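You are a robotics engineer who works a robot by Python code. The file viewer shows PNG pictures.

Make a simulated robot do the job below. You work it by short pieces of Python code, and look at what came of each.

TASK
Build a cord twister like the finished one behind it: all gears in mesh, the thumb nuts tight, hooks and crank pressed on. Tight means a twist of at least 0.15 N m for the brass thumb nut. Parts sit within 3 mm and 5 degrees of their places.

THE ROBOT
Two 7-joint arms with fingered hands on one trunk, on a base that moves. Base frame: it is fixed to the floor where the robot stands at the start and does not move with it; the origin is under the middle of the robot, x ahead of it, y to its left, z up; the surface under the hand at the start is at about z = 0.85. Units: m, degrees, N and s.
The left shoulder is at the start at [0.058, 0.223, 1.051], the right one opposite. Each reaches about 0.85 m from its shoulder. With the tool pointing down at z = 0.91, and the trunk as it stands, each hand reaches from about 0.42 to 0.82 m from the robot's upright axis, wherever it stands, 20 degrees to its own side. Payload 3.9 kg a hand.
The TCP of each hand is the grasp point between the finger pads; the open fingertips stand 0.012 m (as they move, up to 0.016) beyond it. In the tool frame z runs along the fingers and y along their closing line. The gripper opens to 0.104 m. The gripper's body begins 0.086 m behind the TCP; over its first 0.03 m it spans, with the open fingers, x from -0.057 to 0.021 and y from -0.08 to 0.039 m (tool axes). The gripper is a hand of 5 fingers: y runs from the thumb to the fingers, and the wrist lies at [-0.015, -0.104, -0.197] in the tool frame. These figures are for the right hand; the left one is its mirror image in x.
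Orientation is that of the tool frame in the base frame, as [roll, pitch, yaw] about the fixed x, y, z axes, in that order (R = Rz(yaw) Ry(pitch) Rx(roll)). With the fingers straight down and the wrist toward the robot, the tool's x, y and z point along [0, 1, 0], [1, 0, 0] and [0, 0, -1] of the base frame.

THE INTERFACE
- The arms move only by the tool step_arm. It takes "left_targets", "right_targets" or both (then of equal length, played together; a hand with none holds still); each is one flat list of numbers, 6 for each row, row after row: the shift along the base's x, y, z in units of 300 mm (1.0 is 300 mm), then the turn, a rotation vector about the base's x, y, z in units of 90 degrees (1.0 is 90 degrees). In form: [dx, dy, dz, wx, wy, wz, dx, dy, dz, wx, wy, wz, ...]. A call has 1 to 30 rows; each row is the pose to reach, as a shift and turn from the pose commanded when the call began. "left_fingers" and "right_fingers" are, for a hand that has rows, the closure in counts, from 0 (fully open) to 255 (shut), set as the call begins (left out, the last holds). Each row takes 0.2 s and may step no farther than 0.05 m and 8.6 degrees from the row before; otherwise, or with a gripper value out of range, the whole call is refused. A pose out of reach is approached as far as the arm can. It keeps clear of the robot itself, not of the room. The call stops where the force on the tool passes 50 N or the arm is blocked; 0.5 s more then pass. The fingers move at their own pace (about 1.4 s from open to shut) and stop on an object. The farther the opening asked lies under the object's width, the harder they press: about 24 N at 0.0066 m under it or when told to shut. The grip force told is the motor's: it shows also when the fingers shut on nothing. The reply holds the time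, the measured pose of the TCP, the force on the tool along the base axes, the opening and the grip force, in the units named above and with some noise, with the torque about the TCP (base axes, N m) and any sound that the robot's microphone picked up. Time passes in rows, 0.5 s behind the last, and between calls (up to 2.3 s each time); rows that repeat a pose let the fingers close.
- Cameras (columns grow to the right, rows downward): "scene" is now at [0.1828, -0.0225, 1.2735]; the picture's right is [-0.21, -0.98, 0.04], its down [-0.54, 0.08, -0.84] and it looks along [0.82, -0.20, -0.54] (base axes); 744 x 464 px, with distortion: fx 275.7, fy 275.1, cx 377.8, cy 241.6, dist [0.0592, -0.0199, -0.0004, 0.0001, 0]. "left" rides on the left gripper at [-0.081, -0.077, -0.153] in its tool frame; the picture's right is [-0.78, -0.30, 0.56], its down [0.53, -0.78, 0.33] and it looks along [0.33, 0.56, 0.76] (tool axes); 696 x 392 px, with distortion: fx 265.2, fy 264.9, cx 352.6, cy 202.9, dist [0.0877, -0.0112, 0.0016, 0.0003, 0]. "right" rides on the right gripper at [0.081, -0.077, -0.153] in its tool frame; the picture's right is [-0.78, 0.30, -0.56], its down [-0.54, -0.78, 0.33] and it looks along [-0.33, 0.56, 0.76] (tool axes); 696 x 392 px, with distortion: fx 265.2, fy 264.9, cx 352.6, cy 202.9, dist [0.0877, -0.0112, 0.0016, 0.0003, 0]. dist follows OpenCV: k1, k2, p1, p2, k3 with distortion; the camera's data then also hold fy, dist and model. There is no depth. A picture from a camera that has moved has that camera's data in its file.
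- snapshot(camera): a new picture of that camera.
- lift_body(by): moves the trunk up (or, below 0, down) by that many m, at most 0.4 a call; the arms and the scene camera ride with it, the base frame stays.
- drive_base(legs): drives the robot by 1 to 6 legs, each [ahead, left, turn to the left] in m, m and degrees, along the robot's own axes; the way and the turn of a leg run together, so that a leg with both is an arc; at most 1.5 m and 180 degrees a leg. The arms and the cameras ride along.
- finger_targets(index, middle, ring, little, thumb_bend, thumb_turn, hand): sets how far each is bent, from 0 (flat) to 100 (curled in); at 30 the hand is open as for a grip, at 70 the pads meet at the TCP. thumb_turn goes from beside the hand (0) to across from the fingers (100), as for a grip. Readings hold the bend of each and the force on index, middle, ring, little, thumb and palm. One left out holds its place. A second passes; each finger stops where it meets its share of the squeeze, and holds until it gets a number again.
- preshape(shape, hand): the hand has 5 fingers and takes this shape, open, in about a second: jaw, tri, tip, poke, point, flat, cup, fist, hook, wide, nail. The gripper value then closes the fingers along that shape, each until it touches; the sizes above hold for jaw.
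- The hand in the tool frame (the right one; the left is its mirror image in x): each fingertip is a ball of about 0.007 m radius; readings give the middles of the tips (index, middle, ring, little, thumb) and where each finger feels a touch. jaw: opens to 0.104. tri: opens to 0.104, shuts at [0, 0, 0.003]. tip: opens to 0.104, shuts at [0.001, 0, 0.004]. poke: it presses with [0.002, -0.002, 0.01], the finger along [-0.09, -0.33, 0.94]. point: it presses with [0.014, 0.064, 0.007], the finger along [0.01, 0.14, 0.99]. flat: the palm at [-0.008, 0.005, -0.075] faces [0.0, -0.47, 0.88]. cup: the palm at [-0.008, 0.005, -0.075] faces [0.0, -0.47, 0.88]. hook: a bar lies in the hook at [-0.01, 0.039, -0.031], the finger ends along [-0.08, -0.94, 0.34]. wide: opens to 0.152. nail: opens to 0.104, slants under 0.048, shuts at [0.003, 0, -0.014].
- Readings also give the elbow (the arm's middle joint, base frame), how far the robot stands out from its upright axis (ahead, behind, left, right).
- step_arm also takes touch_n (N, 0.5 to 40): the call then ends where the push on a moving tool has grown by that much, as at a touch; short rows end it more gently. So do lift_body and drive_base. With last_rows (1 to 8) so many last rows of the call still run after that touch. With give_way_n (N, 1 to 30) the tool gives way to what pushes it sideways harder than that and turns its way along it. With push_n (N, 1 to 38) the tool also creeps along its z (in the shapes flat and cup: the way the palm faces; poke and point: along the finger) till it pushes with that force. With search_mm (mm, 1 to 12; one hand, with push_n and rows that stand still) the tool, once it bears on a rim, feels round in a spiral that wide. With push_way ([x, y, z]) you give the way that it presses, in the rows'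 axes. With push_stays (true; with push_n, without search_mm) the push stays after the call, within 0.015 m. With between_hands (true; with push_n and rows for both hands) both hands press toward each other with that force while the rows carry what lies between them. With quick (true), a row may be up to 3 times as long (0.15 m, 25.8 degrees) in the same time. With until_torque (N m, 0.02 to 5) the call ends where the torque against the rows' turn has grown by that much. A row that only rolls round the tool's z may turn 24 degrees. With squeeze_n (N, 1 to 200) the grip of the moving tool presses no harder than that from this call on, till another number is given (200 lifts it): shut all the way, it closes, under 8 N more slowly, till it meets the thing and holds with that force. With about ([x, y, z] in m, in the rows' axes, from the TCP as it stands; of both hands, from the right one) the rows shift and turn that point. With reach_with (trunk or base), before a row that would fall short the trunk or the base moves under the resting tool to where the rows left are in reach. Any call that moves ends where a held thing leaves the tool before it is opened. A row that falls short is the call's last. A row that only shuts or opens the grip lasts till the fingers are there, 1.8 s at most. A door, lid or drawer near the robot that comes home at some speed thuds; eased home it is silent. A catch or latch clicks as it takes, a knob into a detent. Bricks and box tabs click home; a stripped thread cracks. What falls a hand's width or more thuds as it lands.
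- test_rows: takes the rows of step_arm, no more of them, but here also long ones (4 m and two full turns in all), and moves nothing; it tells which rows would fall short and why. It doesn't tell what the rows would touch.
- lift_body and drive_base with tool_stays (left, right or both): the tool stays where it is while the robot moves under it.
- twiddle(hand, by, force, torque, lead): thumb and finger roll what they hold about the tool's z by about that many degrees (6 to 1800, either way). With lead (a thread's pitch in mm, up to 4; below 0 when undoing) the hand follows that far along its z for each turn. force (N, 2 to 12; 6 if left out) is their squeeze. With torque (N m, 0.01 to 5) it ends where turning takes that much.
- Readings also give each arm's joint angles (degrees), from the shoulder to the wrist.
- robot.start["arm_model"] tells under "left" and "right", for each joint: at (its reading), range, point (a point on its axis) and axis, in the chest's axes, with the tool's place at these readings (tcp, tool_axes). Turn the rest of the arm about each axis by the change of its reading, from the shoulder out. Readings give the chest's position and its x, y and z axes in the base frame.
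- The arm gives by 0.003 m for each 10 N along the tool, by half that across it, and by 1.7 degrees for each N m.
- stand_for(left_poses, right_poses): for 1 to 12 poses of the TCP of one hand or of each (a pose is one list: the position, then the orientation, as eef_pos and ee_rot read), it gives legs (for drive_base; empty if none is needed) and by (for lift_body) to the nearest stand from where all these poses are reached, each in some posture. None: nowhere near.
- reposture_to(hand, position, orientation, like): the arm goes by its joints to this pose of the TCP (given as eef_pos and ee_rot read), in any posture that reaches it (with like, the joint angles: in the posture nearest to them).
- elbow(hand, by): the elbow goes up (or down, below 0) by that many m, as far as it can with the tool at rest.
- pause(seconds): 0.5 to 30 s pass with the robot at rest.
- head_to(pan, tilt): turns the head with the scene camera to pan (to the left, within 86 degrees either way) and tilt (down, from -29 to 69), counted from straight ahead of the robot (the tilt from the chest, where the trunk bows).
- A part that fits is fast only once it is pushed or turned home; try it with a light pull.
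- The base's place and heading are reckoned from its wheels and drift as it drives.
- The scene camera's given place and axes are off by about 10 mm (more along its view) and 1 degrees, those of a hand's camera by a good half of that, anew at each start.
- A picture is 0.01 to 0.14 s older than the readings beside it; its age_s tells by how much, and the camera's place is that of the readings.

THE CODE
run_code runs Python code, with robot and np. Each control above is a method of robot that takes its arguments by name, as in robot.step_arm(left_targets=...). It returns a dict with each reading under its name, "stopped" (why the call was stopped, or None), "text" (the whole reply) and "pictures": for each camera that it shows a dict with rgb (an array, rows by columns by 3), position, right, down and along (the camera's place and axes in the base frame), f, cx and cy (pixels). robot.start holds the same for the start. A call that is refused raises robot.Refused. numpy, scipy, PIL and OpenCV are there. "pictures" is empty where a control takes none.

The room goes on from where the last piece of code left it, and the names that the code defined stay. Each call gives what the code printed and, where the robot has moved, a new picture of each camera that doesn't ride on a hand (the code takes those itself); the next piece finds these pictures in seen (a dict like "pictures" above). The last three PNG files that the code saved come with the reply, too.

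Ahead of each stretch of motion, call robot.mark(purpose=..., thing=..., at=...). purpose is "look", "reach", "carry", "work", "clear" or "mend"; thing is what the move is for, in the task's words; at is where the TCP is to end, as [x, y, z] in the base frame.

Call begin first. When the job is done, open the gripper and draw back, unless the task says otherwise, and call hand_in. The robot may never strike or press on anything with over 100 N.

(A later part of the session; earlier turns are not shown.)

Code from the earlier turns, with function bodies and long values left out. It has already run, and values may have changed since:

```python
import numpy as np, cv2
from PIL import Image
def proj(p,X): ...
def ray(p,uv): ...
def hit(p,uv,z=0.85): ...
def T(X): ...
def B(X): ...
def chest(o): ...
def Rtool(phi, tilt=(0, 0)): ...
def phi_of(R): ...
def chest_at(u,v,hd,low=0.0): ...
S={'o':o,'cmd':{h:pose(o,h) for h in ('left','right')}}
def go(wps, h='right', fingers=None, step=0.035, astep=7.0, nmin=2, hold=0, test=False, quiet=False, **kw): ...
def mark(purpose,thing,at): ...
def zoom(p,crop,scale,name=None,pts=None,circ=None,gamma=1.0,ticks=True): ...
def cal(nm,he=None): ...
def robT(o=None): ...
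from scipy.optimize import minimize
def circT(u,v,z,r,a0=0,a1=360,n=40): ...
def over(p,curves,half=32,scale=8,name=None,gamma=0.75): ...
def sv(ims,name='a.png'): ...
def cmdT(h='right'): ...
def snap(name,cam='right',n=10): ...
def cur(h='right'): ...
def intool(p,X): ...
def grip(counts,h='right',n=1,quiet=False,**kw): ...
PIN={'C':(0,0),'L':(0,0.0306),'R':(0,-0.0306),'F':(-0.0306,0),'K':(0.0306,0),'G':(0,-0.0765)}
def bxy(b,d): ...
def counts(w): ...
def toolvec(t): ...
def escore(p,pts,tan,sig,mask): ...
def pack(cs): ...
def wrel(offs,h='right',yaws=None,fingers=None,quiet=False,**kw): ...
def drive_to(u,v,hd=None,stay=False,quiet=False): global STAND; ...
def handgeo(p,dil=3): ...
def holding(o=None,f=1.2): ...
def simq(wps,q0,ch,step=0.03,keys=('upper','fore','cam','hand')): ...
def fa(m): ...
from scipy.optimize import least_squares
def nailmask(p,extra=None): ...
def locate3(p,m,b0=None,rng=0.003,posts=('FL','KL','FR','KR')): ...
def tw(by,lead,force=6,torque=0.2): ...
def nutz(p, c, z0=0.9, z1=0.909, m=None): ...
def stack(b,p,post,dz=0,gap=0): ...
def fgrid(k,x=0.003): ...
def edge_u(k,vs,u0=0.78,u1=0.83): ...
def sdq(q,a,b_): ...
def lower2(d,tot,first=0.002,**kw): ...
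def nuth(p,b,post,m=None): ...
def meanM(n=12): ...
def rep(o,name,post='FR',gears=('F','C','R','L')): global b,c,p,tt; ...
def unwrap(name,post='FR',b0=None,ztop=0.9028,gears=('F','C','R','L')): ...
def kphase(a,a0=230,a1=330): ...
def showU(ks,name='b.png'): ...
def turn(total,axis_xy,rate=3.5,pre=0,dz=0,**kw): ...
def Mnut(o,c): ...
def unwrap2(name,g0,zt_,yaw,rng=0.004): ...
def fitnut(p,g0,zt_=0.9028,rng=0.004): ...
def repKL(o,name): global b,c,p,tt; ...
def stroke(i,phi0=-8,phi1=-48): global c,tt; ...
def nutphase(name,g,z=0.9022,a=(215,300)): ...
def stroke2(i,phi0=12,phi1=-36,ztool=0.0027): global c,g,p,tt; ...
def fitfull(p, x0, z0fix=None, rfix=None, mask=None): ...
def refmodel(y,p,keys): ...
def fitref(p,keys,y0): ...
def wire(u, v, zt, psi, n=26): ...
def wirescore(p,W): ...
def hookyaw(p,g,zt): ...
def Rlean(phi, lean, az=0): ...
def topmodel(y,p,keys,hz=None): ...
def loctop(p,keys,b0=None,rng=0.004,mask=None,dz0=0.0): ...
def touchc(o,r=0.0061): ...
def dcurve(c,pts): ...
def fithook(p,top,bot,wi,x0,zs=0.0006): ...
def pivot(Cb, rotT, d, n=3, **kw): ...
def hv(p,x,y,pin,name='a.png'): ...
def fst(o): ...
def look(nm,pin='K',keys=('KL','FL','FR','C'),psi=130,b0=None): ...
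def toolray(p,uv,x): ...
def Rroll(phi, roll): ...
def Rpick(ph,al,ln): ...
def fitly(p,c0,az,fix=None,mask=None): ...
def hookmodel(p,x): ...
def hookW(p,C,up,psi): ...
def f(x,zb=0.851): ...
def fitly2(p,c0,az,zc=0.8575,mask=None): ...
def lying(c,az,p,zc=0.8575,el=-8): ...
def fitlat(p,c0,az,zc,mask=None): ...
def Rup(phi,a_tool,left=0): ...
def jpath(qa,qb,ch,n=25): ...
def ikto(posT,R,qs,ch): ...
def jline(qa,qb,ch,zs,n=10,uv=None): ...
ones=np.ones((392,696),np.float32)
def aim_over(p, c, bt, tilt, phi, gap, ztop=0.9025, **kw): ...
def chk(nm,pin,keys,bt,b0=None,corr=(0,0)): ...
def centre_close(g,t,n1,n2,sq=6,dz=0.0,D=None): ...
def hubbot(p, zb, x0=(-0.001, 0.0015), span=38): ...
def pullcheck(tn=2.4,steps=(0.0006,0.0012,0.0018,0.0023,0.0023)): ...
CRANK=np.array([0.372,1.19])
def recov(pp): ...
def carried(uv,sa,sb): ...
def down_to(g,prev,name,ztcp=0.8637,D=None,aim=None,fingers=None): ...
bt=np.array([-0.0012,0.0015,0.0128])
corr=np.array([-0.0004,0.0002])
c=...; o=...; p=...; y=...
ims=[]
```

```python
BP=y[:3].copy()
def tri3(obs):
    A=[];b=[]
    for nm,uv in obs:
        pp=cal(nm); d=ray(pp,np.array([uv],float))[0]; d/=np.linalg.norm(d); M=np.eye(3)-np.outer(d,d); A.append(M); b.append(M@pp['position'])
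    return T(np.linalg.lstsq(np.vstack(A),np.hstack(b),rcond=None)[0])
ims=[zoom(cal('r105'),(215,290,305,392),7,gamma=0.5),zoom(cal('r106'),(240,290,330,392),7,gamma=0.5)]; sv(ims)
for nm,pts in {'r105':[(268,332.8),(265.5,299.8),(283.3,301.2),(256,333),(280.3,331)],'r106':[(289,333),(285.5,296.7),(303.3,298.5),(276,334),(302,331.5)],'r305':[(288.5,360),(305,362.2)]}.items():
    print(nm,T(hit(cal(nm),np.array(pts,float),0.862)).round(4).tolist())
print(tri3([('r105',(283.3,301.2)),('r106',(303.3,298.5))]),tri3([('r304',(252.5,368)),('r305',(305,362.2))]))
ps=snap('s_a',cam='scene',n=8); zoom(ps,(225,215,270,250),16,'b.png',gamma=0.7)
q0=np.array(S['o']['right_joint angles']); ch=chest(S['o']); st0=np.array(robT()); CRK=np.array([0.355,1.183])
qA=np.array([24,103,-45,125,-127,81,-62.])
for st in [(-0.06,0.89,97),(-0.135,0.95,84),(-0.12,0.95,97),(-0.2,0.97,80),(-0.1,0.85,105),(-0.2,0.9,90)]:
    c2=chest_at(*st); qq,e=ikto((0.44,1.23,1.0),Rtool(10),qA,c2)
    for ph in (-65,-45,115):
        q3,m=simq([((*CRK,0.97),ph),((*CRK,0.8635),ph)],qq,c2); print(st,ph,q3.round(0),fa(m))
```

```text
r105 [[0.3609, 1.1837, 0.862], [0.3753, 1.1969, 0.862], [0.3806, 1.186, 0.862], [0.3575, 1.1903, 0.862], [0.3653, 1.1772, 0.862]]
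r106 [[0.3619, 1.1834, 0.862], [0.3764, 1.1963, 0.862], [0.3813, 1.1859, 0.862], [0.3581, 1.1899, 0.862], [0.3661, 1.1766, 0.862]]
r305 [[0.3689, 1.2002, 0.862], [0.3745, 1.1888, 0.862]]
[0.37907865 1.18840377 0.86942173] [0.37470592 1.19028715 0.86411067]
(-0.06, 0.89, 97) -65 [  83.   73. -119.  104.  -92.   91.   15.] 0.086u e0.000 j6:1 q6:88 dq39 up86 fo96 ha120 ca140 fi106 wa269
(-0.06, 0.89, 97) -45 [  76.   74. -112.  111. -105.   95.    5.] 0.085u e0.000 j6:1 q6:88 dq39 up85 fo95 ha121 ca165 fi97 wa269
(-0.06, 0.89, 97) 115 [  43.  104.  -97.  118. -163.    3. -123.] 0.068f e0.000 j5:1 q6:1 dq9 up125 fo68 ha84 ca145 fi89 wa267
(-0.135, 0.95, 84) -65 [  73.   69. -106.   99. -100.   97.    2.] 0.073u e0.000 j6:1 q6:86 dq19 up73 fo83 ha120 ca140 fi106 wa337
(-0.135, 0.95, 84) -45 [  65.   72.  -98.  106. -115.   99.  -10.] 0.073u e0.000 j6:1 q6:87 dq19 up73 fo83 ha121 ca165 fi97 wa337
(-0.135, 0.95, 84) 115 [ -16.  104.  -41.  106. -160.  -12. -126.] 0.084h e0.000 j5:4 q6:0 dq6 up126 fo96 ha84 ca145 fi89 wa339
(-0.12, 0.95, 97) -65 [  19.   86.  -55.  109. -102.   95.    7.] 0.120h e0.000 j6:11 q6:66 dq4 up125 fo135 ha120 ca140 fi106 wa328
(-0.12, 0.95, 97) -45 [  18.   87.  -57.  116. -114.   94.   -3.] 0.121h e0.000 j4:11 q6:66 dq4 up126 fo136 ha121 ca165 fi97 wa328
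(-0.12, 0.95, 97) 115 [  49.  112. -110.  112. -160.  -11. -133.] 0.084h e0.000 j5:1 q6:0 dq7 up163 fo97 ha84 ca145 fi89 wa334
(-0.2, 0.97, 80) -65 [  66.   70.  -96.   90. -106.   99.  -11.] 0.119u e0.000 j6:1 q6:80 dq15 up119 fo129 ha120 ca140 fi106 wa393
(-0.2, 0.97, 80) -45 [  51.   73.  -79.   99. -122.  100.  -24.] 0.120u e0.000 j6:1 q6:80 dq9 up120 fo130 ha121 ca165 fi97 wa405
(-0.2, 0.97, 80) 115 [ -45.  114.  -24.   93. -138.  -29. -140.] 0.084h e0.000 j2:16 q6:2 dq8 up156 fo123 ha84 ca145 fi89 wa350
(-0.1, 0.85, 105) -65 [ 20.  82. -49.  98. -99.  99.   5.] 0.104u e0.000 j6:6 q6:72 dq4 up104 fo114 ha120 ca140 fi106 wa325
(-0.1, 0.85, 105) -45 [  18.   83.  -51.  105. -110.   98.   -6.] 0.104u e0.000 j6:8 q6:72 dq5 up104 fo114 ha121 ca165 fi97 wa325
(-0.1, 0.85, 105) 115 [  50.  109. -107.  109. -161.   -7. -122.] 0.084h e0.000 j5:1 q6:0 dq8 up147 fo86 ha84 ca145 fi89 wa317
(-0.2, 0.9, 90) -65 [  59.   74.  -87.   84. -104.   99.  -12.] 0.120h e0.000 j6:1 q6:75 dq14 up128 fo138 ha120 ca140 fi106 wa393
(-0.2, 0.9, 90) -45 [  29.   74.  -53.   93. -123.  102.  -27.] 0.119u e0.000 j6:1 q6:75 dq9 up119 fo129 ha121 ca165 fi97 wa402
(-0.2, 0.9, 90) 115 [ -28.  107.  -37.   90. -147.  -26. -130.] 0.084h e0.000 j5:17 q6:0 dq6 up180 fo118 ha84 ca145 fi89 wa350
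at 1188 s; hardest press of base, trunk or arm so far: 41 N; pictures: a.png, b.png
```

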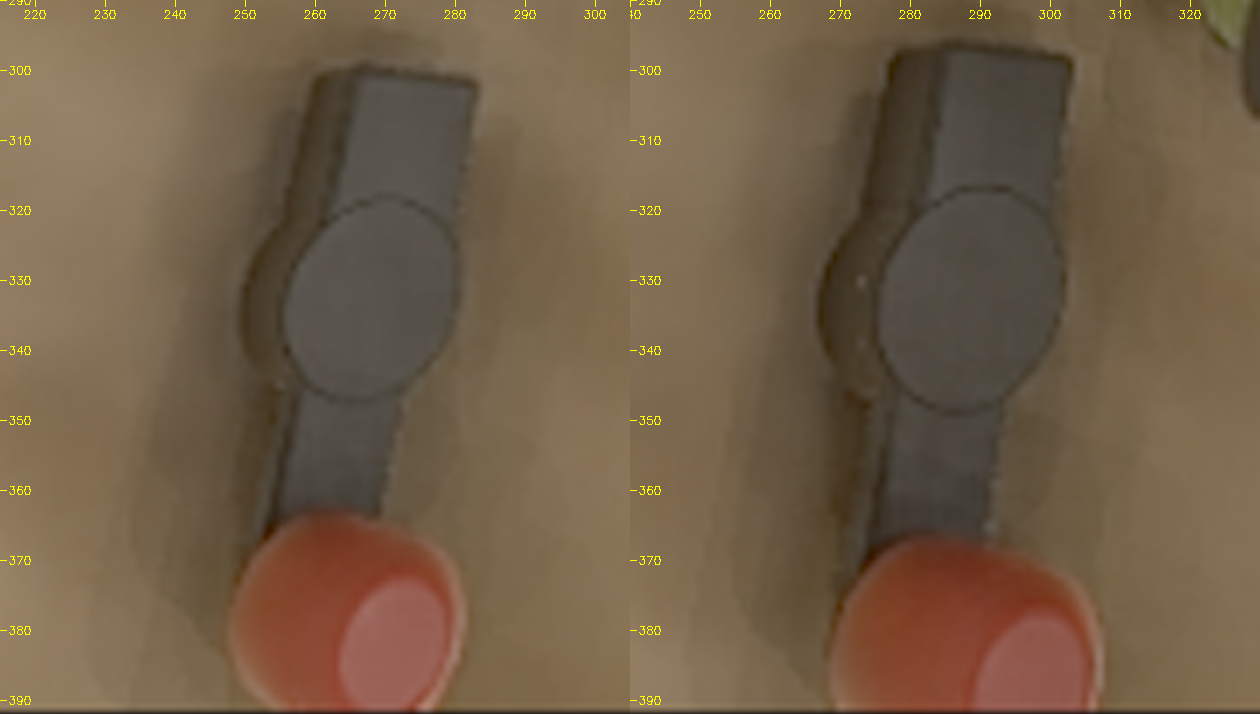

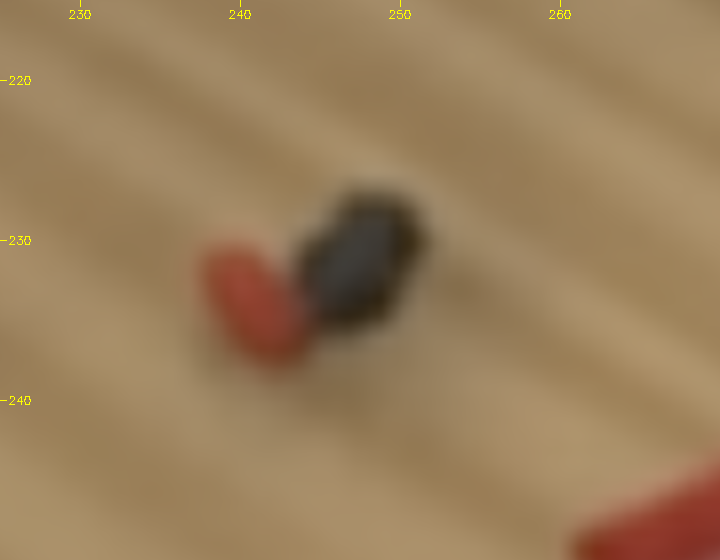

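```python
stC=np.array((-0.13,0.93,100)); CRK=np.array([0.354,1.187]); Gp=bxy(BP,PIN['G'])
for stC in [np.array((-0.12,0.95,97)),np.array((-0.13,0.92,101)),np.array((-0.12,0.90,104))]:
  c2=chest_at(*stC)
  for via,phi in [((0.72,0.62,1.01),-25),((0.71,0.60,1.01),-40)]:
    q1,m=simq([(via,phi)],q0,ch); q2,a_,b_=sdq(q1,st0,stC); q3,m2=simq([((*CRK,0.97),-64),((*CRK,0.8635),-64)],q2,c2); print(stC,via,phi,fa(m),a_,b_,'\n     pick',q3.round(0),fa(m2))
  for stD in [np.array((0.035,0.50,80)),np.array((0.04,0.62,84))]:
    back=carried((0.73,Gp[1]+0.02 if stD[1]<0.55 else Gp[1]+0.12),stD,stC); ph=-5+stC[2]-stD[2]
    q4,m=simq([((*CRK,0.96),-60),((*back,1.015),ph)],q3,c2); q5,a_,b_=sdq(q4,stC,stD); q6,m2=simq([((*Gp,0.97),-2),((*Gp,0.906),-2)],q5,chest_at(*stD)); print('   back',stD,back.round(3),fa(m),a_,b_,'\n        G',q6.round(0),fa(m2))
```

```text
[-0.12  0.95 97.  ] (0.72, 0.62, 1.01) -25 0.074f e0.000 j6:36 q6:68 dq2 up137 fo74 ha81 ca118 fi160 wa108 worst (0.021, 'hand')  tcp [0.491 1.281 1.004] phi -8  
     pick [  16.   85.  -51.  109. -103.   96.    6.] 0.121h e0.000 j6:11 q6:81 dq6 up123 fo133 ha121 ca142 fi106 wa329
[-0.12  0.95 97.  ] (0.71, 0.6, 1.01) -40 0.072f e0.000 j6:27 q6:68 dq2 up135 fo72 ha79 ca117 fi143 wa88 worst (0.016, 'hand')  tcp [0.487 1.259 1.004] phi -23  
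     pick [  16.   85.  -51.  109. -103.   96.    6.] 0.121h e0.000 j6:11 q6:89 dq7 up123 fo133 ha121 ca142 fi106 wa329
   back [ 0.035  0.5   80.   ] [0.512 1.259] 0.128u e0.000 j6:12 q6:55 dq6 up128 fo138 ha129 ca159 fi102 wa329 worst (0.033, 'hand')  tcp [0.73  0.61  1.015] phi -5  
        G [  23.  107.  -72.  104. -137.   47.  -60.] 0.090f e0.000 j5:27 q6:46 dq4 up144 fo90 ha90 ca144 fi92 wa132
   back [ 0.04  0.62 84.  ] [0.532 1.193] 0.128u e0.000 j6:12 q6:47 dq6 up128 fo138 ha129 ca159 fi87 wa329 worst (0.041, 'hand')  tcp [0.73  0.71  1.015] phi -5  
        G [  48.  123. -110.  109. -153.   34.  -54.] 0.085f e0.000 j5:11 q6:30 dq7 up150 fo85 ha90 ca145 fi92 wa132
[ -0.13   0.92 101.  ] (0.72, 0.62, 1.01) -25 0.074f e0.000 j6:36 q6:68 dq2 up137 fo74 ha81 ca118 fi160 wa108 worst (0.012, 'hand')  tcp [0.456 1.293 1.004] phi -4  
     pick [  17.   88.  -53.  105. -100.   92.    4.] 0.121h e0.000 j6:15 q6:80 dq5 up141 fo151 ha121 ca142 fi106 wa346
[ -0.13   0.92 101.  ] (0.71, 0.6, 1.01) -40 0.072f e0.000 j6:27 q6:68 dq2 up135 fo72 ha79 ca117 fi143 wa88 worst (0.008, 'hand')  tcp [0.454 1.27  1.004] phi -19  
     pick [  17.   88.  -54.  105. -100.   92.    4.] 0.121h e0.000 j6:14 q6:89 dq6 up141 fo151 ha121 ca142 fi106 wa346
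   back [ 0.035  0.5   80.   ] [0.479 1.272] 0.130h e0.000 j6:16 q6:55 dq5 up147 fo157 ha130 ca160 fi109 wa346 worst (0.025, 'hand')  tcp [0.73  0.61  1.015] phi -5  
        G [  23.  107.  -72.  104. -137.   47.  -60.] 0.090f e0.000 j5:27 q6:46 dq4 up144 fo90 ha90 ca144 fi92 wa132
   back [ 0.04  0.62 84.  ] [0.503 1.208] 0.129h e0.000 j6:16 q6:47 dq5 up147 fo157 ha129 ca159 fi109 wa346 worst (0.035, 'hand')  tcp [0.73  0.71  1.015] phi -5  
        G [  48.  123. -110.  109. -153.   34.  -55.] 0.085f e0.000 j5:11 q6:30 dq7 up150 fo85 ha90 ca145 fi92 wa132
[ -0.12   0.9  104.  ] (0.72, 0.62, 1.01) -25 0.074f e0.000 j6:36 q6:68 dq2 up137 fo74 ha81 ca118 fi160 wa108 worst (0.012, 'hand')  tcp [0.446 1.303 1.004] phi -1  
     pick [ 17.  89. -55. 104. -98.  91.   5.] 0.121h e0.000 j6:16 q6:80 dq5 up147 fo157 ha121 ca142 fi106 wa342
[ -0.12   0.9  104.  ] (0.71, 0.6, 1.01) -40 0.072f e0.000 j6:27 q6:68 dq2 up135 fo72 ha79 ca117 fi143 wa88 worst (0.007, 'hand')  tcp [0.445 1.28  1.004] phi -16  
     pick [ 17.  89. -55. 104. -98.  91.   5.] 0.121h e0.000 j6:15 q6:89 dq6 up147 fo157 ha121 ca142 fi106 wa342
   back [ 0.035  0.5   80.   ] [0.47  1.284] 0.129h e0.000 j6:17 q6:55 dq5 up153 fo163 ha129 ca159 fi109 wa342 worst (0.027, 'hand')  tcp [0.73  0.61  1.015] phi -5  
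        G [  23.  107.  -72.  104. -137.   47.  -60.] 0.090f e0.000 j5:27 q6:46 dq4 up144 fo90 ha90 ca144 fi92 wa132
   back [ 0.04  0.62 84.  ] [0.497 1.221] 0.129h e0.000 j6:17 q6:47 dq5 up153 fo163 ha129 ca159 fi109 wa342 worst (0.037, 'hand')  tcp [0.73  0.71  1.015] phi -5  
        G [  48.  123. -110.  109. -153.   34.  -55.] 0.085f e0.000 j5:11 q6:30 dq7 up150 fo85 ha90 ca145 fi92 wa132
at 1188 s; hardest press of base, trunk or arm so far: 41 N; pictures: none, as the robot has not moved
```

```python
stC=np.array((-0.12,0.94,98)); c2=chest_at(*stC); cand=[]
for via,phi in [((0.74,0.64,1.03),-20),((0.735,0.62,1.04),-25),((0.73,0.62,1.05),-25),((0.745,0.62,1.025),-20)]:
    q1,m=simq([(via,phi)],q0,ch); q2,a_,b_=sdq(q1,st0,stC); q3,m2=simq([((*CRK,0.97),-64),((*CRK,0.8635),-64)],q2,c2); print(via,phi,fa(m),a_,b_,'\n     pick',q3.round(0),fa(m2))
    cand.append((float(a_.split('(')[1].split(',')[0]),via,phi))
```

```text
(0.74, 0.64, 1.03) -20 0.079f e0.000 j6:36 q6:68 dq3 up137 fo79 ha86 ca121 fi170 wa97 worst (0.048, 'hand')  tcp [0.498 1.307 1.024] phi -2  
     pick [  16.   85.  -51.  108. -102.   96.    6.] 0.121h e0.000 j6:11 q6:81 dq7 up124 fo134 ha121 ca142 fi106 wa330
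(0.735, 0.62, 1.04) -25 0.077f e0.000 j6:35 q6:68 dq3 up138 fo77 ha84 ca120 fi168 wa93 worst (0.047, 'hand')  tcp [0.499 1.286 1.034] phi -7  
     pick [  15.   85.  -50.  108. -102.   96.    6.] 0.121h e0.000 j6:11 q6:82 dq7 up123 fo133 ha121 ca142 fi106 wa330
(0.73, 0.62, 1.05) -25 0.077f e0.000 j6:34 q6:68 dq3 up138 fo77 ha84 ca119 fi168 wa98 worst (0.049, 'hand')  tcp [0.494 1.285 1.044] phi -7  
     pick [  15.   85.  -49.  108. -103.   96.    6.] 0.121h e0.000 j6:11 q6:83 dq6 up123 fo133 ha121 ca142 fi106 wa330
(0.745, 0.62, 1.025) -20 0.079f e0.000 j5:36 q6:68 dq4 up139 fo79 ha86 ca122 fi167 wa92 worst (0.046, 'hand')  tcp [0.509 1.289 1.019] phi -2  
     pick [  15.   85.  -50.  108. -102.   96.    6.] 0.121h e0.000 j6:11 q6:75 dq6 up123 fo133 ha121 ca142 fi106 wa330
at 1188 s; hardest press of base, trunk or arm so far: 41 N; pictures: none, as the robot has not moved
```

```python
mark('reach','crank',(*CRK,0.864))
o=go([((0.735,0.62,1.04),-25)],fingers=counts(0.032),step=0.03)
o=drive_to(*stC)
if not o['stopped']:
    wps=[((0.39,1.205,0.975),-55),((CRK[0],CRK[1],0.935),-64)]
    q3,m2=simq(wps,np.array(o['right_joint angles']),chest(o)); print(q3.round(0),fa(m2))
    if m2['c']>0.05 and m2['err']<0.002:
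        o=go(wps,step=0.035); fst(o)
        p=snap('r327'); Image.fromarray(p['rgb']).resize((1392,784),Image.BICUBIC).save('b.png'); uv=proj(p,B((*CRK,0.862)))[0]; x_,y_=int(uv[0]),int(uv[1])
        zoom(p,(x_-45,y_-45,x_+65,y_+50),10,'a.png',gamma=0.55,circ=[proj(p,B(circT(*CRK,0.862,0.0078)))])
```

```text
pos [0.7366 0.6203 1.0407] read [ 0.1 -0.8 -0.3] cmd [-1.6 -0.3 -0.7] phi -24.7 z [0.001 0.009] F [-0.4 -0.2 -0.1] M [-0.05 -0.    0.02] open 0.0307 ff [0.1, 0.0, 0.0, 0.0, 0.2, 0.1]
  q [21, 109, -44, 103, -113, 79, -64] clr 0.092 wall elb [0.567 0.379 1.358] t 1189.2
robot [-0.117  0.937 98.2  ] took 3.4
pos [0.5022 1.2828 1.04  ] read [ 0.9  0.5 -1.2] cmd [ 0.3  0.2 -0.4] phi -6.5 z [-0.002  0.007] F [-0.6  0.8 -0.6] M [-0.04 -0.   -0.01] open 0.0307 ff [0.0, 0.0, 0.1, 0.0, 0.1, 0.0]
  q [21, 109, -44, 103, -113, 79, -64] clr 0.126 fing elb [0.416 1.    1.358] t 1192.6
[ 17.  92. -45. 114. -96. 101.   6.] 0.143u e0.000 j6:12 q6:80 dq6 up143 fo153 ha160 ca205 fi110 wa328
pos [0.3546 1.1865 0.9358] read [-0.7  0.8 -0.3] cmd [-0.6  0.5 -0.8] phi -64.0 z [-0.001  0.003] F [ 0.4 -0.3  0. ] M [-0.   -0.04 -0.01] open 0.0307 ff [0.0, 0.0, 0.1, 0.0, 0.0, 0.0]
  q [16, 92, -44, 114, -96, 101, 6] clr 0.121 fing elb [0.426 1.034 1.268] t 1195.2
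bend [58.0, 58.0, 95.0, 96.0, 58.0, 100.0] ff [0.0, 0.0, 0.1, 0.0, 0.0, 0.0] touch None 
 tips [[0.009, 0.0222, 0.0039], [-0.0089, 0.0233, 0.0037], [-0.0003, -0.0238, 0.0038]] tri
at 1195 s; hardest press of base, trunk or arm so far: 41 N; pictures: scene, b.png, a.png
```

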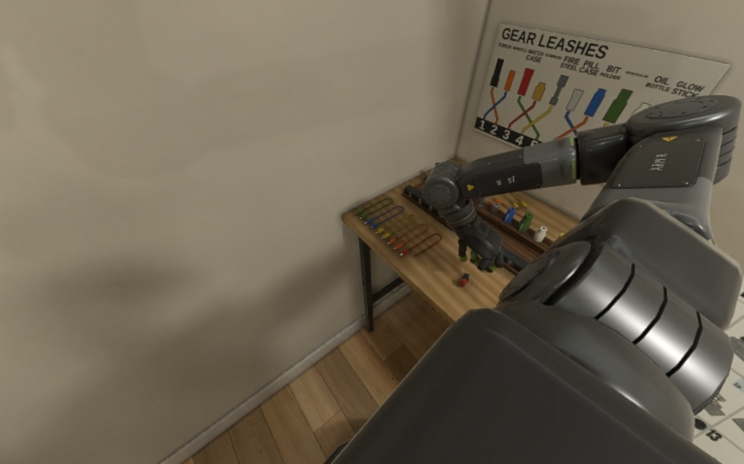

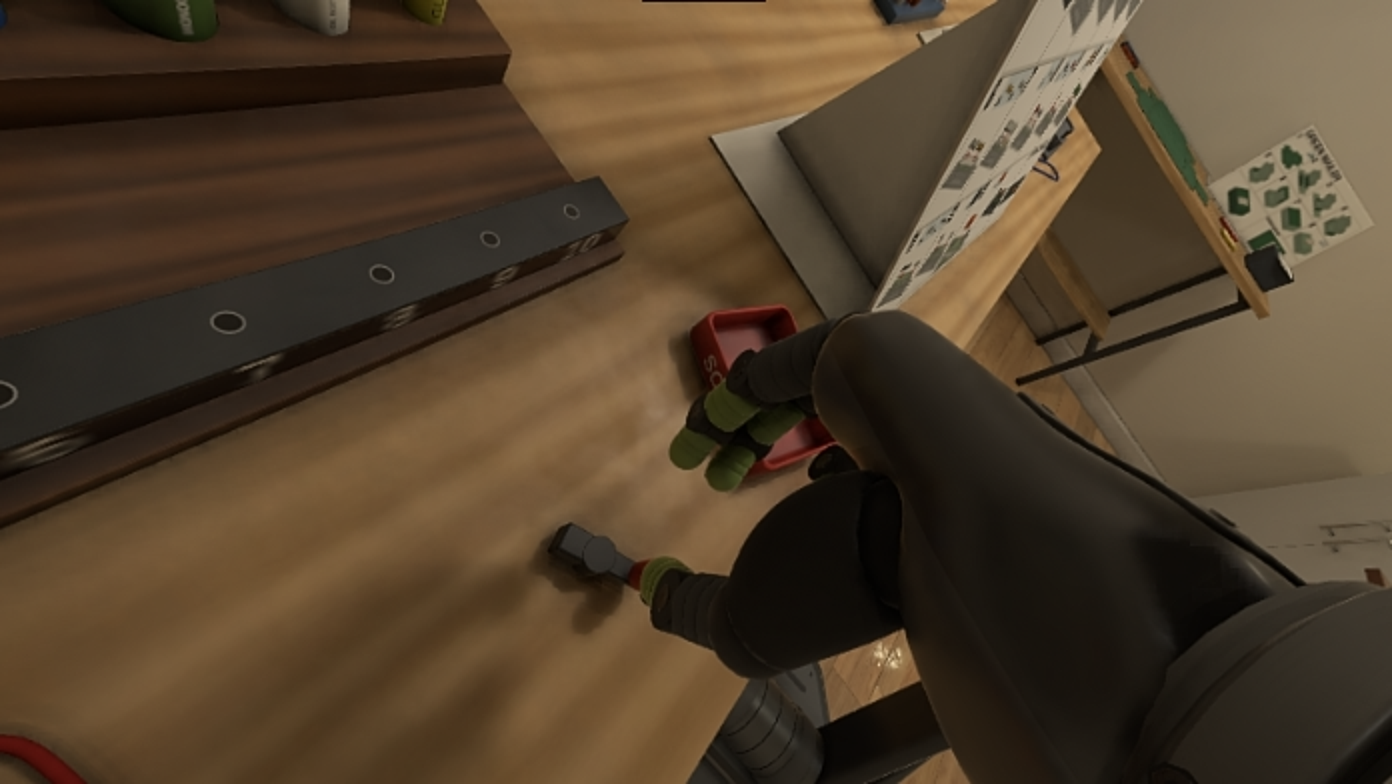

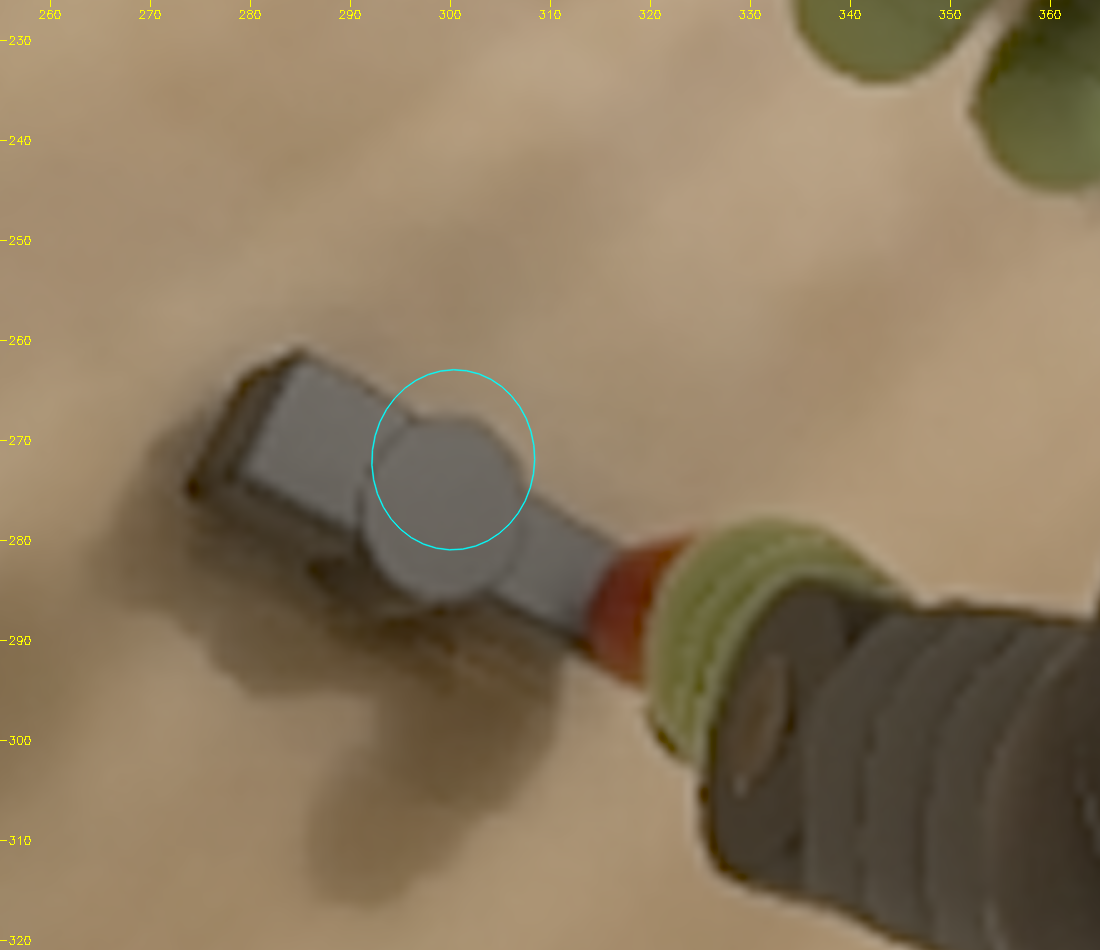

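```python
def crankm(x,p,zb=0.85,parts='tbca'):
    # x: u,v,psi(deg, toward counterweight),ztop,r,Lc,wc,wa
    u,v,psi,zt,r,Lc,wc,wa=x; e=np.array([np.cos(np.radians(psi)),np.sin(np.radians(psi)),0]); n=np.array([-e[1],e[0],0]); C=np.array([u,v,zt]); L=lambda a,b:np.linspace(a,b,10)
    d=T(p['position'])[:2]-[u,v]; a=np.degrees(np.arctan2(d[1],d[0])); cs={}
    cs['t']=[circT(u,v,zt,r,n=48)]; cs['b']=[circT(u,v,zb,r,a-80,a+80,24)]
    s0=np.sqrt(r*r-wc*wc); s1=np.sqrt(r*r-wa*wa)
    cs['c']=[L(C+s0*e+wc*n,C+Lc*e+wc*n),L(C+Lc*e+wc*n,C+Lc*e-wc*n),L(C+Lc*e-wc*n,C+s0*e-wc*n)]
    cs['a']=[L(C-s1*e+wa*n,C-0.018*e+wa*n),L(C-s1*e-wa*n,C-0.018*e-wa*n)]
    return cs
marks={'r327':dict(t=[(291.2,277),(299,267.4),(307.7,277),(299,286.4),(293.5,270),(294,284)],c=[(285,261.3),(278.3,273.3),(291,279.3),(297,268),(281.5,267.3)],a=[(308,275.3),(317,280.7),(305,285),(313.5,289.7)]),
 'r106':dict(t=[(275.5,334),(291,316.4),(302.3,331),(287,349.2),(280,322),(279,345)],c=[(285.2,296.7),(303.3,298.3),(282.5,319),(300.5,321),(294,297.2)],a=[(278.3,350),(276.8,364),(293.3,348),(291.5,365)],b=[(266.8,333),(269,324.5),(269.3,341.5)]),
 'r105':dict(t=[(255.5,334),(270.5,318),(280.7,330),(266,347.3),(260,323.3)],c=[(266,299.8),(283.3,301.2),(262.8,320),(280,323)],a=[(258,348),(255.3,363),(272.3,346),(269.3,363)],b=[(249.3,334),(252,325),(251,342)])}
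PP_={k:cal(k) for k in marks}
def resid(z):
    out=[]
    for i,k in enumerate(marks):
        x=[z[5+3*i],z[6+3*i],z[7+3*i],*z[:5]]; cs=crankm(x,PP_[k])
        for part,pts in marks[k].items(): out+=list(np.min([np.abs(dcurve(proj(PP_[k],B(c)),np.array(pts,float))) for c in cs[part]],0))
    return np.array(out)
z0=np.array([0.863,0.0078,0.0187,0.006,0.0045,0.351,1.19,25,0.3619,1.1834,24,0.3609,1.1837,24]); sc_=np.array([1e-3]*5+[1e-3,1e-3,1]*3)
r=least_squares(lambda y_:resid(z0+y_*sc_),np.zeros(len(z0)),diff_step=None,jac='3-point',x_scale=1.0); z=z0+r.x*sc_; print(z.round(4),np.abs(r.fun).max().round(2),np.sqrt((r.fun**2).mean()).round(2))
ims=[]
for i,k in enumerate(marks):
    cs=crankm([z[5+3*i],z[6+3*i],z[7+3*i],*z[:5]],PP_[k]); ims.append(over(PP_[k],sum(cs.values(),[]),40,6,gamma=0.55))
sv(ims)
```

```text
[ 0.8641  0.0079  0.0183  0.0057  0.0042  0.3517  1.191  25.4529  0.362   1.1843 24.3283  0.361   1.1842 24.3513] 0.75 0.34
at 1195 s; hardest press of base, trunk or arm so far: 41 N; pictures: a.png
```

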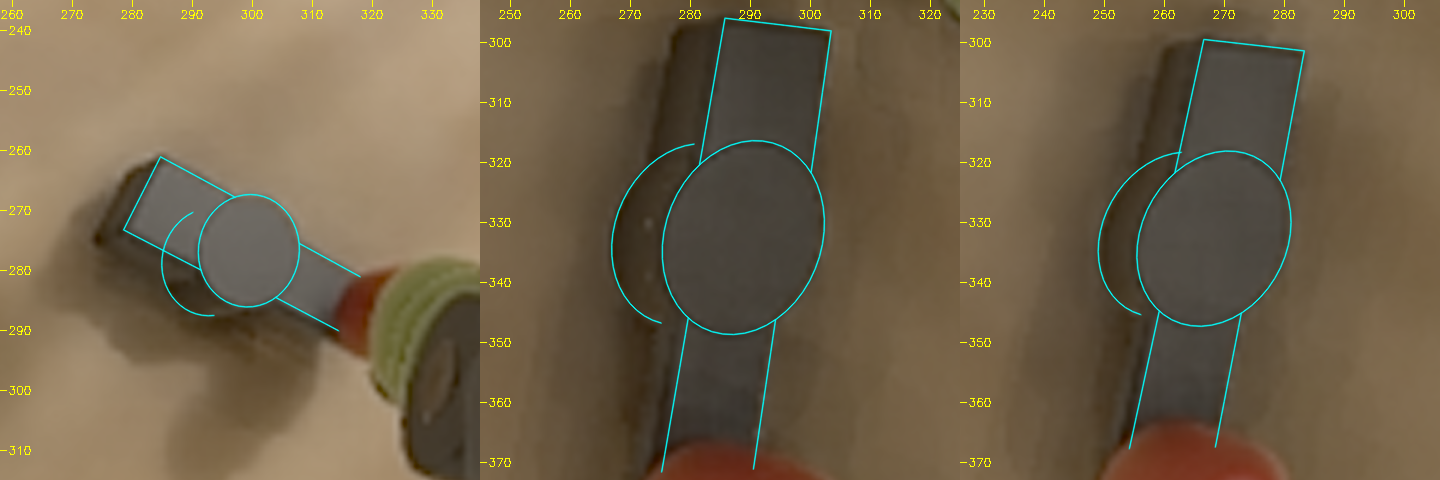

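```python
CD=z[:5].copy(); CD[:]=[0.8641,0.0079,0.0183,0.0057,0.0042]; cx=z[5:8].copy()
def fitcrank(p,x0,zt=0.8641,rng=0.003,mask=None):
    m=handgeo(p) if mask is None else mask
    def cur_(x): cs=crankm([x[0],x[1],x[2],zt,*CD[1:]],p,parts='tca'); return cs['t']+cs['c']+cs['a']
    k=pack(cur_(x0)); c=sorted([(escore(p,k[0]+[du,dv,0],k[1],0.9,m),du,dv) for du in np.arange(-rng,rng+1e-6,0.0006) for dv in np.arange(-rng,rng+1e-6,0.0006)],reverse=True); y0=np.array(x0)+[c[0][1],c[0][2],0]; sc=np.array([3e-4,3e-4,1.0])
    def f(x): k=pack(cur_(y0+x*sc)); return -escore(p,k[0],k[1],0.65,m)/len(k[0])
    r=minimize(f,np.zeros(3),method='Nelder-Mead',options=dict(initial_simplex=np.vstack([np.zeros(3),np.eye(3)]),xatol=0.03,fatol=1e-6)); x=y0+r.x*sc; return x,-r.fun,cur_(x)
AIMC=np.array([-0.0012,0.0018]); t=intool(p,(*cx[:2],0.86)); d=toolvec([t[0]-AIMC[0],t[1]-AIMC[1],0]); c=(cmdT()+cur())/2; dz=0.8645-c[2]
o=go([(c+[d[0],d[1],-0.02],-64.5),(c+[d[0],d[1],dz],-64.5)],step=0.008,touch_n=2.5)
p=snap('r328'); cx,s,cs=fitcrank(p,cx); t=intool(p,(*cx[:2],0.86)); print(cx.round(4),round(s,2),t.round(4))
sv([zoom(p,(310,225,385,290),9,gamma=0.5),zoom(p,(310,225,385,290),9,gamma=0.5,circ=[proj(p,B(k)) for k in cs])])
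```

```text
pos [0.3524 1.1924 0.8653] read [-0.8  0.6  0.4] cmd [-0.7  0.7 -0.8] phi -64.5 z [-0.004  0.001] F [ 0.6 -0.1  0.5] M [ 0.03 -0.   -0.01] open 0.0307 ff [0.1, 0.1, 0.1, 0.0, 0.1, 0.0]
  q [14, 82, -46, 106, -104, 98, 6] clr 0.108 fing elb [0.419 1.047 1.212] t 1198.7
[ 0.3517  1.1906 24.7481] 0.54 [-0.0014  0.0014  0.0053]
at 1199 s; hardest press of base, trunk or arm so far: 41 N; pictures: scene, a.png
```

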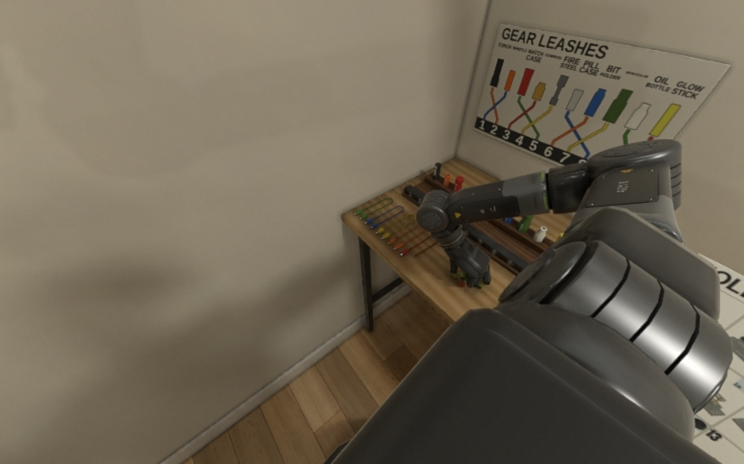

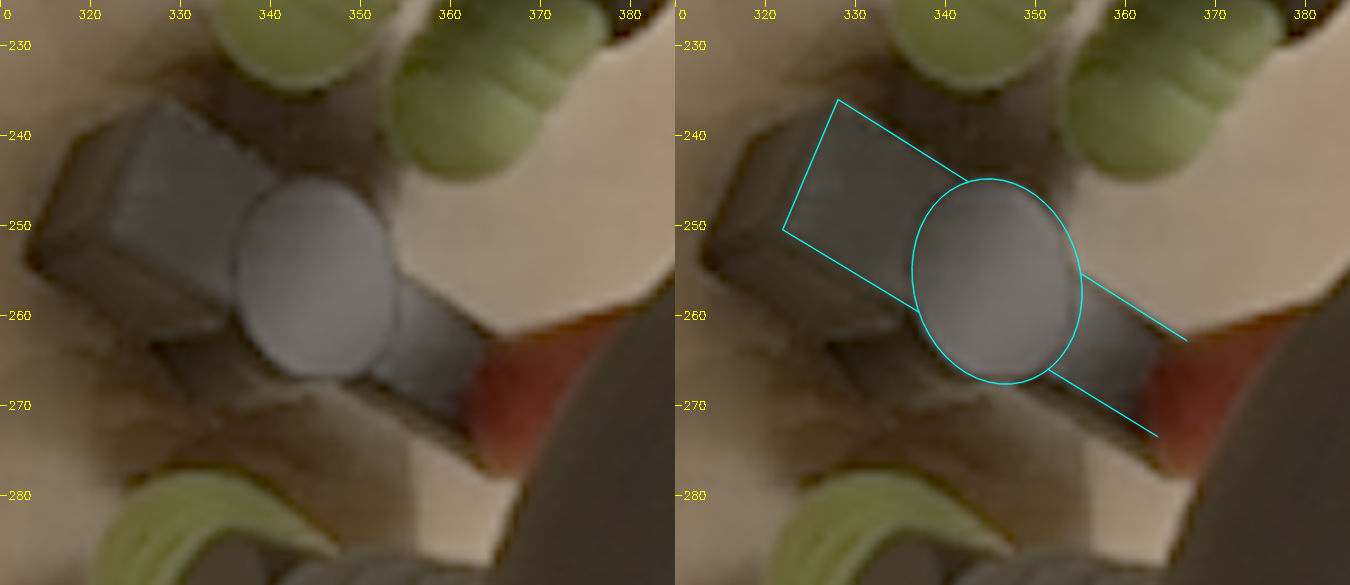

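```python
o=wrel([(0,0,-0.0006),(0,0,-0.0008)],quiet=True)
o=grip(250,squeeze_n=7); fst(o)
p=snap('r329'); cx2,s,cs=fitcrank(p,cx,mask=ones); print(cx2.round(4),round(s,2),intool(p,(*cx2[:2],0.8641)).round(4))
sv([zoom(p,(310,225,385,290),9,gamma=0.5),zoom(p,(310,225,385,290),9,gamma=0.5,circ=[proj(p,B(k)) for k in cs])])
```

```text
pos [0.3523 1.1921 0.8644] read [-0.3  1.1  0.1] cmd [-0.5  1.1 -0.7] phi -64.4 z [-0.004  0.001] F [ 1.3 -0.3  0.7] M [-0.02 -0.03  0.01] open 0.0104 ff [2.9, 2.9, 0.1, 0.1, 5.7, 0.0]
  q [14, 82, -46, 106, -104, 98, 6] clr 0.108 fing elb [0.419 1.047 1.212] t 1200.9
bend [67.0, 68.0, 98.0, 99.0, 65.0, 100.0] ff [2.9, 2.9, 0.1, 0.1, 5.7, 0.0] touch [[0.0071, 0.0048, 0.0037], [-0.0085, 0.0052, 0.0035], None, None, [-0.0002, -0.0089, 0.0035]] 
 tips [[0.0092, 0.0102, 0.0036], [-0.0085, 0.0104, 0.0032], [0.0004, -0.0132, 0.0032]] tri
[ 0.3485  1.1904 29.3313] 0.48 [-0.0042 -0.0001  0.0003]
at 1201 s; hardest press of base, trunk or arm so far: 41 N; pictures: scene, a.png
```

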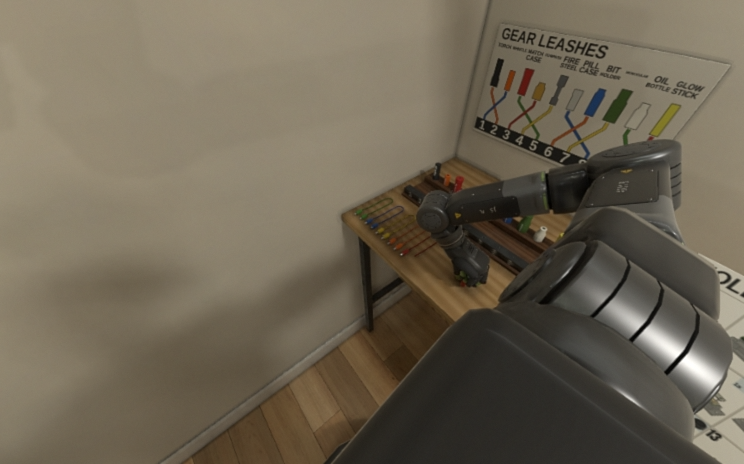

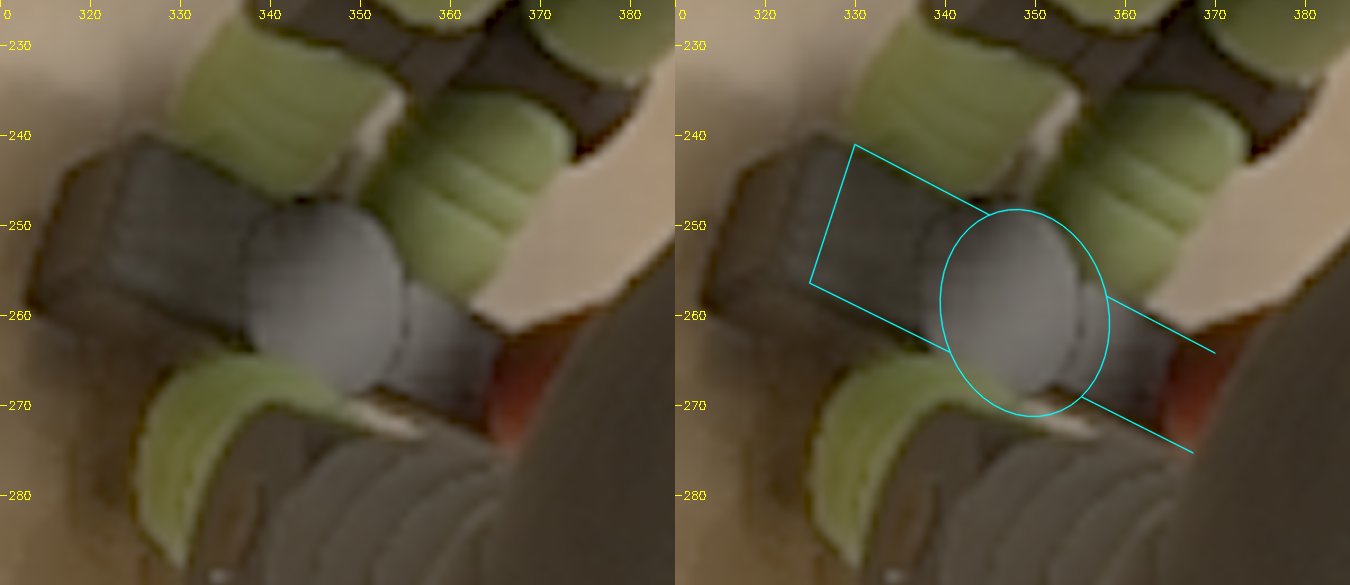

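```python
mark('carry','crank',(*Gp,0.907)); c=cmdT(); q0=np.array(S['o']['right_joint angles']); ch=chest(S['o']); st0=np.array(robT())
stD=np.array((0.038,0.58,83)); back=carried((0.735,0.66),stD,st0); ph=-8+st0[2]-stD[2]
wps=[(c+[0,0,0.008],-64.5),(c+[0,0,0.04],-64.5),(c+[0.025,0.005,0.11],-50),((*back,1.025),ph)]
q4,m=simq(wps,q0,ch); q5,a_,b_=sdq(q4,st0,stD); q6,m2=simq([((*Gp,0.97),-7),((*Gp,0.906),-7)],q5,chest_at(*stD)); print(back.round(3),fa(m),a_,b_,'\n  G',q6.round(0),fa(m2))
o=go(wps[:2],step=0.012); fst(o); p=snap('r330')
sv([zoom(cal('r329'),(305,225,385,290),8.5,gamma=0.5),zoom(p,(305,225,385,290),8.5,gamma=0.5)])
```

```text
[0.534 1.197] 0.119u e0.000 j6:12 q6:48 dq5 up119 fo129 ha130 ca157 fi92 wa327 worst (0.043, 'hand')  tcp [0.735 0.666 1.019] phi -8  
  G [  34.  116.  -95.  109. -145.   39.  -49.] 0.088f e0.000 j2:18 q6:38 dq6 up148 fo88 ha91 ca148 fi89 wa124
pos [0.3525 1.1913 0.9029] read [-0.9  2.   0.2] cmd [-0.8  1.8  0.8] phi -64.5 z [-0.004  0.002] F [-0.3  0.7 -0.9] M [-0.03  0.01 -0.02] open 0.0112 ff [3.0, 3.0, 0.0, 0.0, 6.0, 0.1]
  q [15, 87, -44, 110, -99, 100, 6] clr 0.115 fing elb [0.423 1.041 1.24 ] t 1202.3
bend [67.0, 68.0, 100.0, 100.0, 64.0, 100.0] ff [3.0, 3.0, 0.0, 0.0, 6.0, 0.1] touch [[0.0082, 0.005, 0.0043], [-0.0094, 0.0046, 0.0031], None, None, [-0.0009, -0.0076, 0.0026]] 
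 tips [[0.009, 0.0113, 0.0039], [-0.009, 0.0109, 0.0043], [-0.0008, -0.0133, 0.0014]] tri
at 1202 s; hardest press of base, trunk or arm so far: 41 N; pictures: scene, a.png
```

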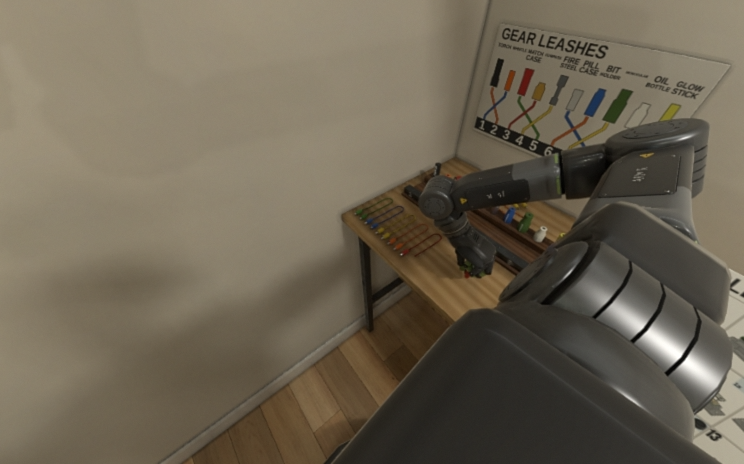

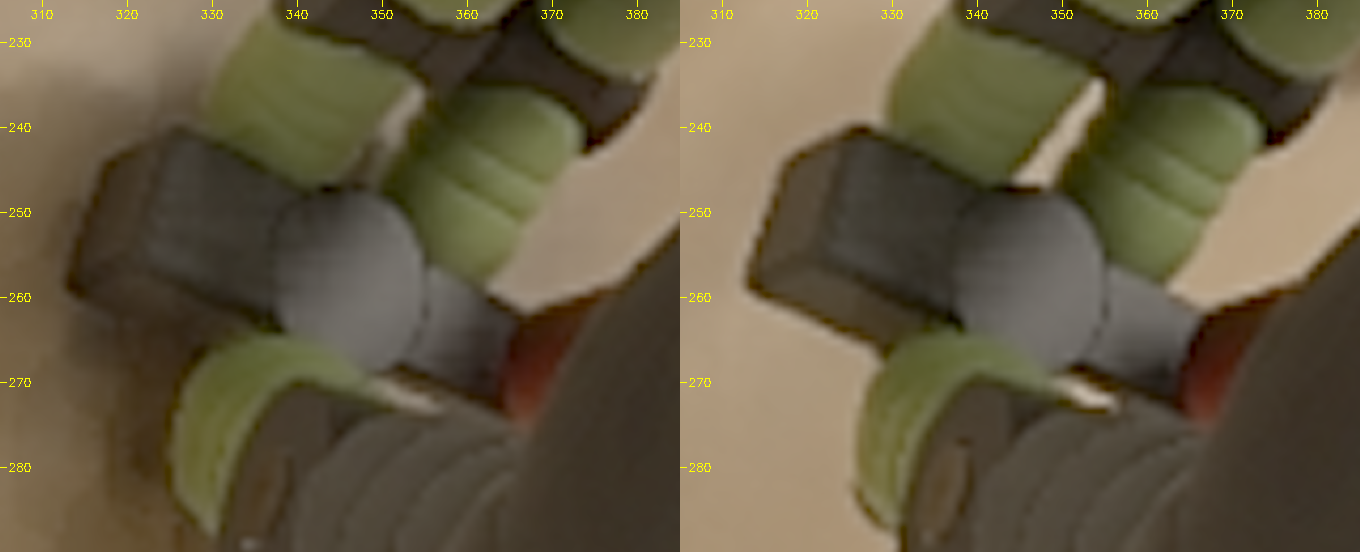

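```python
o=go(wps[2:],step=0.04)
if holding() and not o['stopped']:
    o=drive_to(*stD); fst(o)
    p=snap('r331'); y,s,c2=loctop(p,['KL','FL','FR','C','K','L','R','F'],rng=0.012); print(y.round(4),s); zoom(p,(180,150,490,392),4,'b.png',gamma=0.6,circ=[proj(p,B(c)) for c in c2])
    sv([zoom(cal('r330'),(305,225,385,290),8.5,gamma=0.5),zoom(p,(305,225,385,290),8.5,gamma=0.5)])
```

```text
pos [0.5351 1.1945 1.024 ] read [ 0.7  0.8 -0.1] cmd [-0.6  2.2  1. ] phi 7.1 z [ 0.002 -0.004] F [ 0.4 -0.2 -1.3] M [ 0.01  0.01 -0.01] open 0.0112 ff [2.9, 3.0, 0.0, 0.0, 6.1, 0.0]
  q [24, 125, -68, 112, -118, 48, -68] clr 0.091 fing elb [0.386 0.95  1.428] t 1205.9
robot [ 0.041  0.577 83.6  ] took 3.2
pos [0.7407 0.6607 1.023 ] read [0.4 1.8 0.1] cmd [0.1 0.6 0. ] phi -7.5 z [0.002 0.004] F [-0.   0.4 -0.4] M [ 0.02 -0.02 -0.01] open 0.0121 ff [3.6, 2.5, 0.1, 0.0, 5.9, 0.0]
  q [24, 126, -69, 112, -119, 48, -68] clr 0.119 wall elb [0.535 0.46  1.427] t 1209.1
bend [67.0, 67.0, 100.0, 100.0, 64.0, 100.0] ff [3.6, 2.5, 0.1, 0.0, 5.9, 0.0] touch [[0.0077, 0.006, 0.0031], [-0.0087, 0.0049, 0.004], None, None, [-0.0011, -0.008, 0.0021]] 
 tips [[0.009, 0.0113, 0.0039], [-0.009, 0.0109, 0.0043], [0.0007, -0.0138, 0.002]] tri
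[ 0.7382  0.6697 -1.6079 -0.0002] 0.6044620647542517
at 1209 s; hardest press of base, trunk or arm so far: 41 N; pictures: scene, b.png, a.png
```

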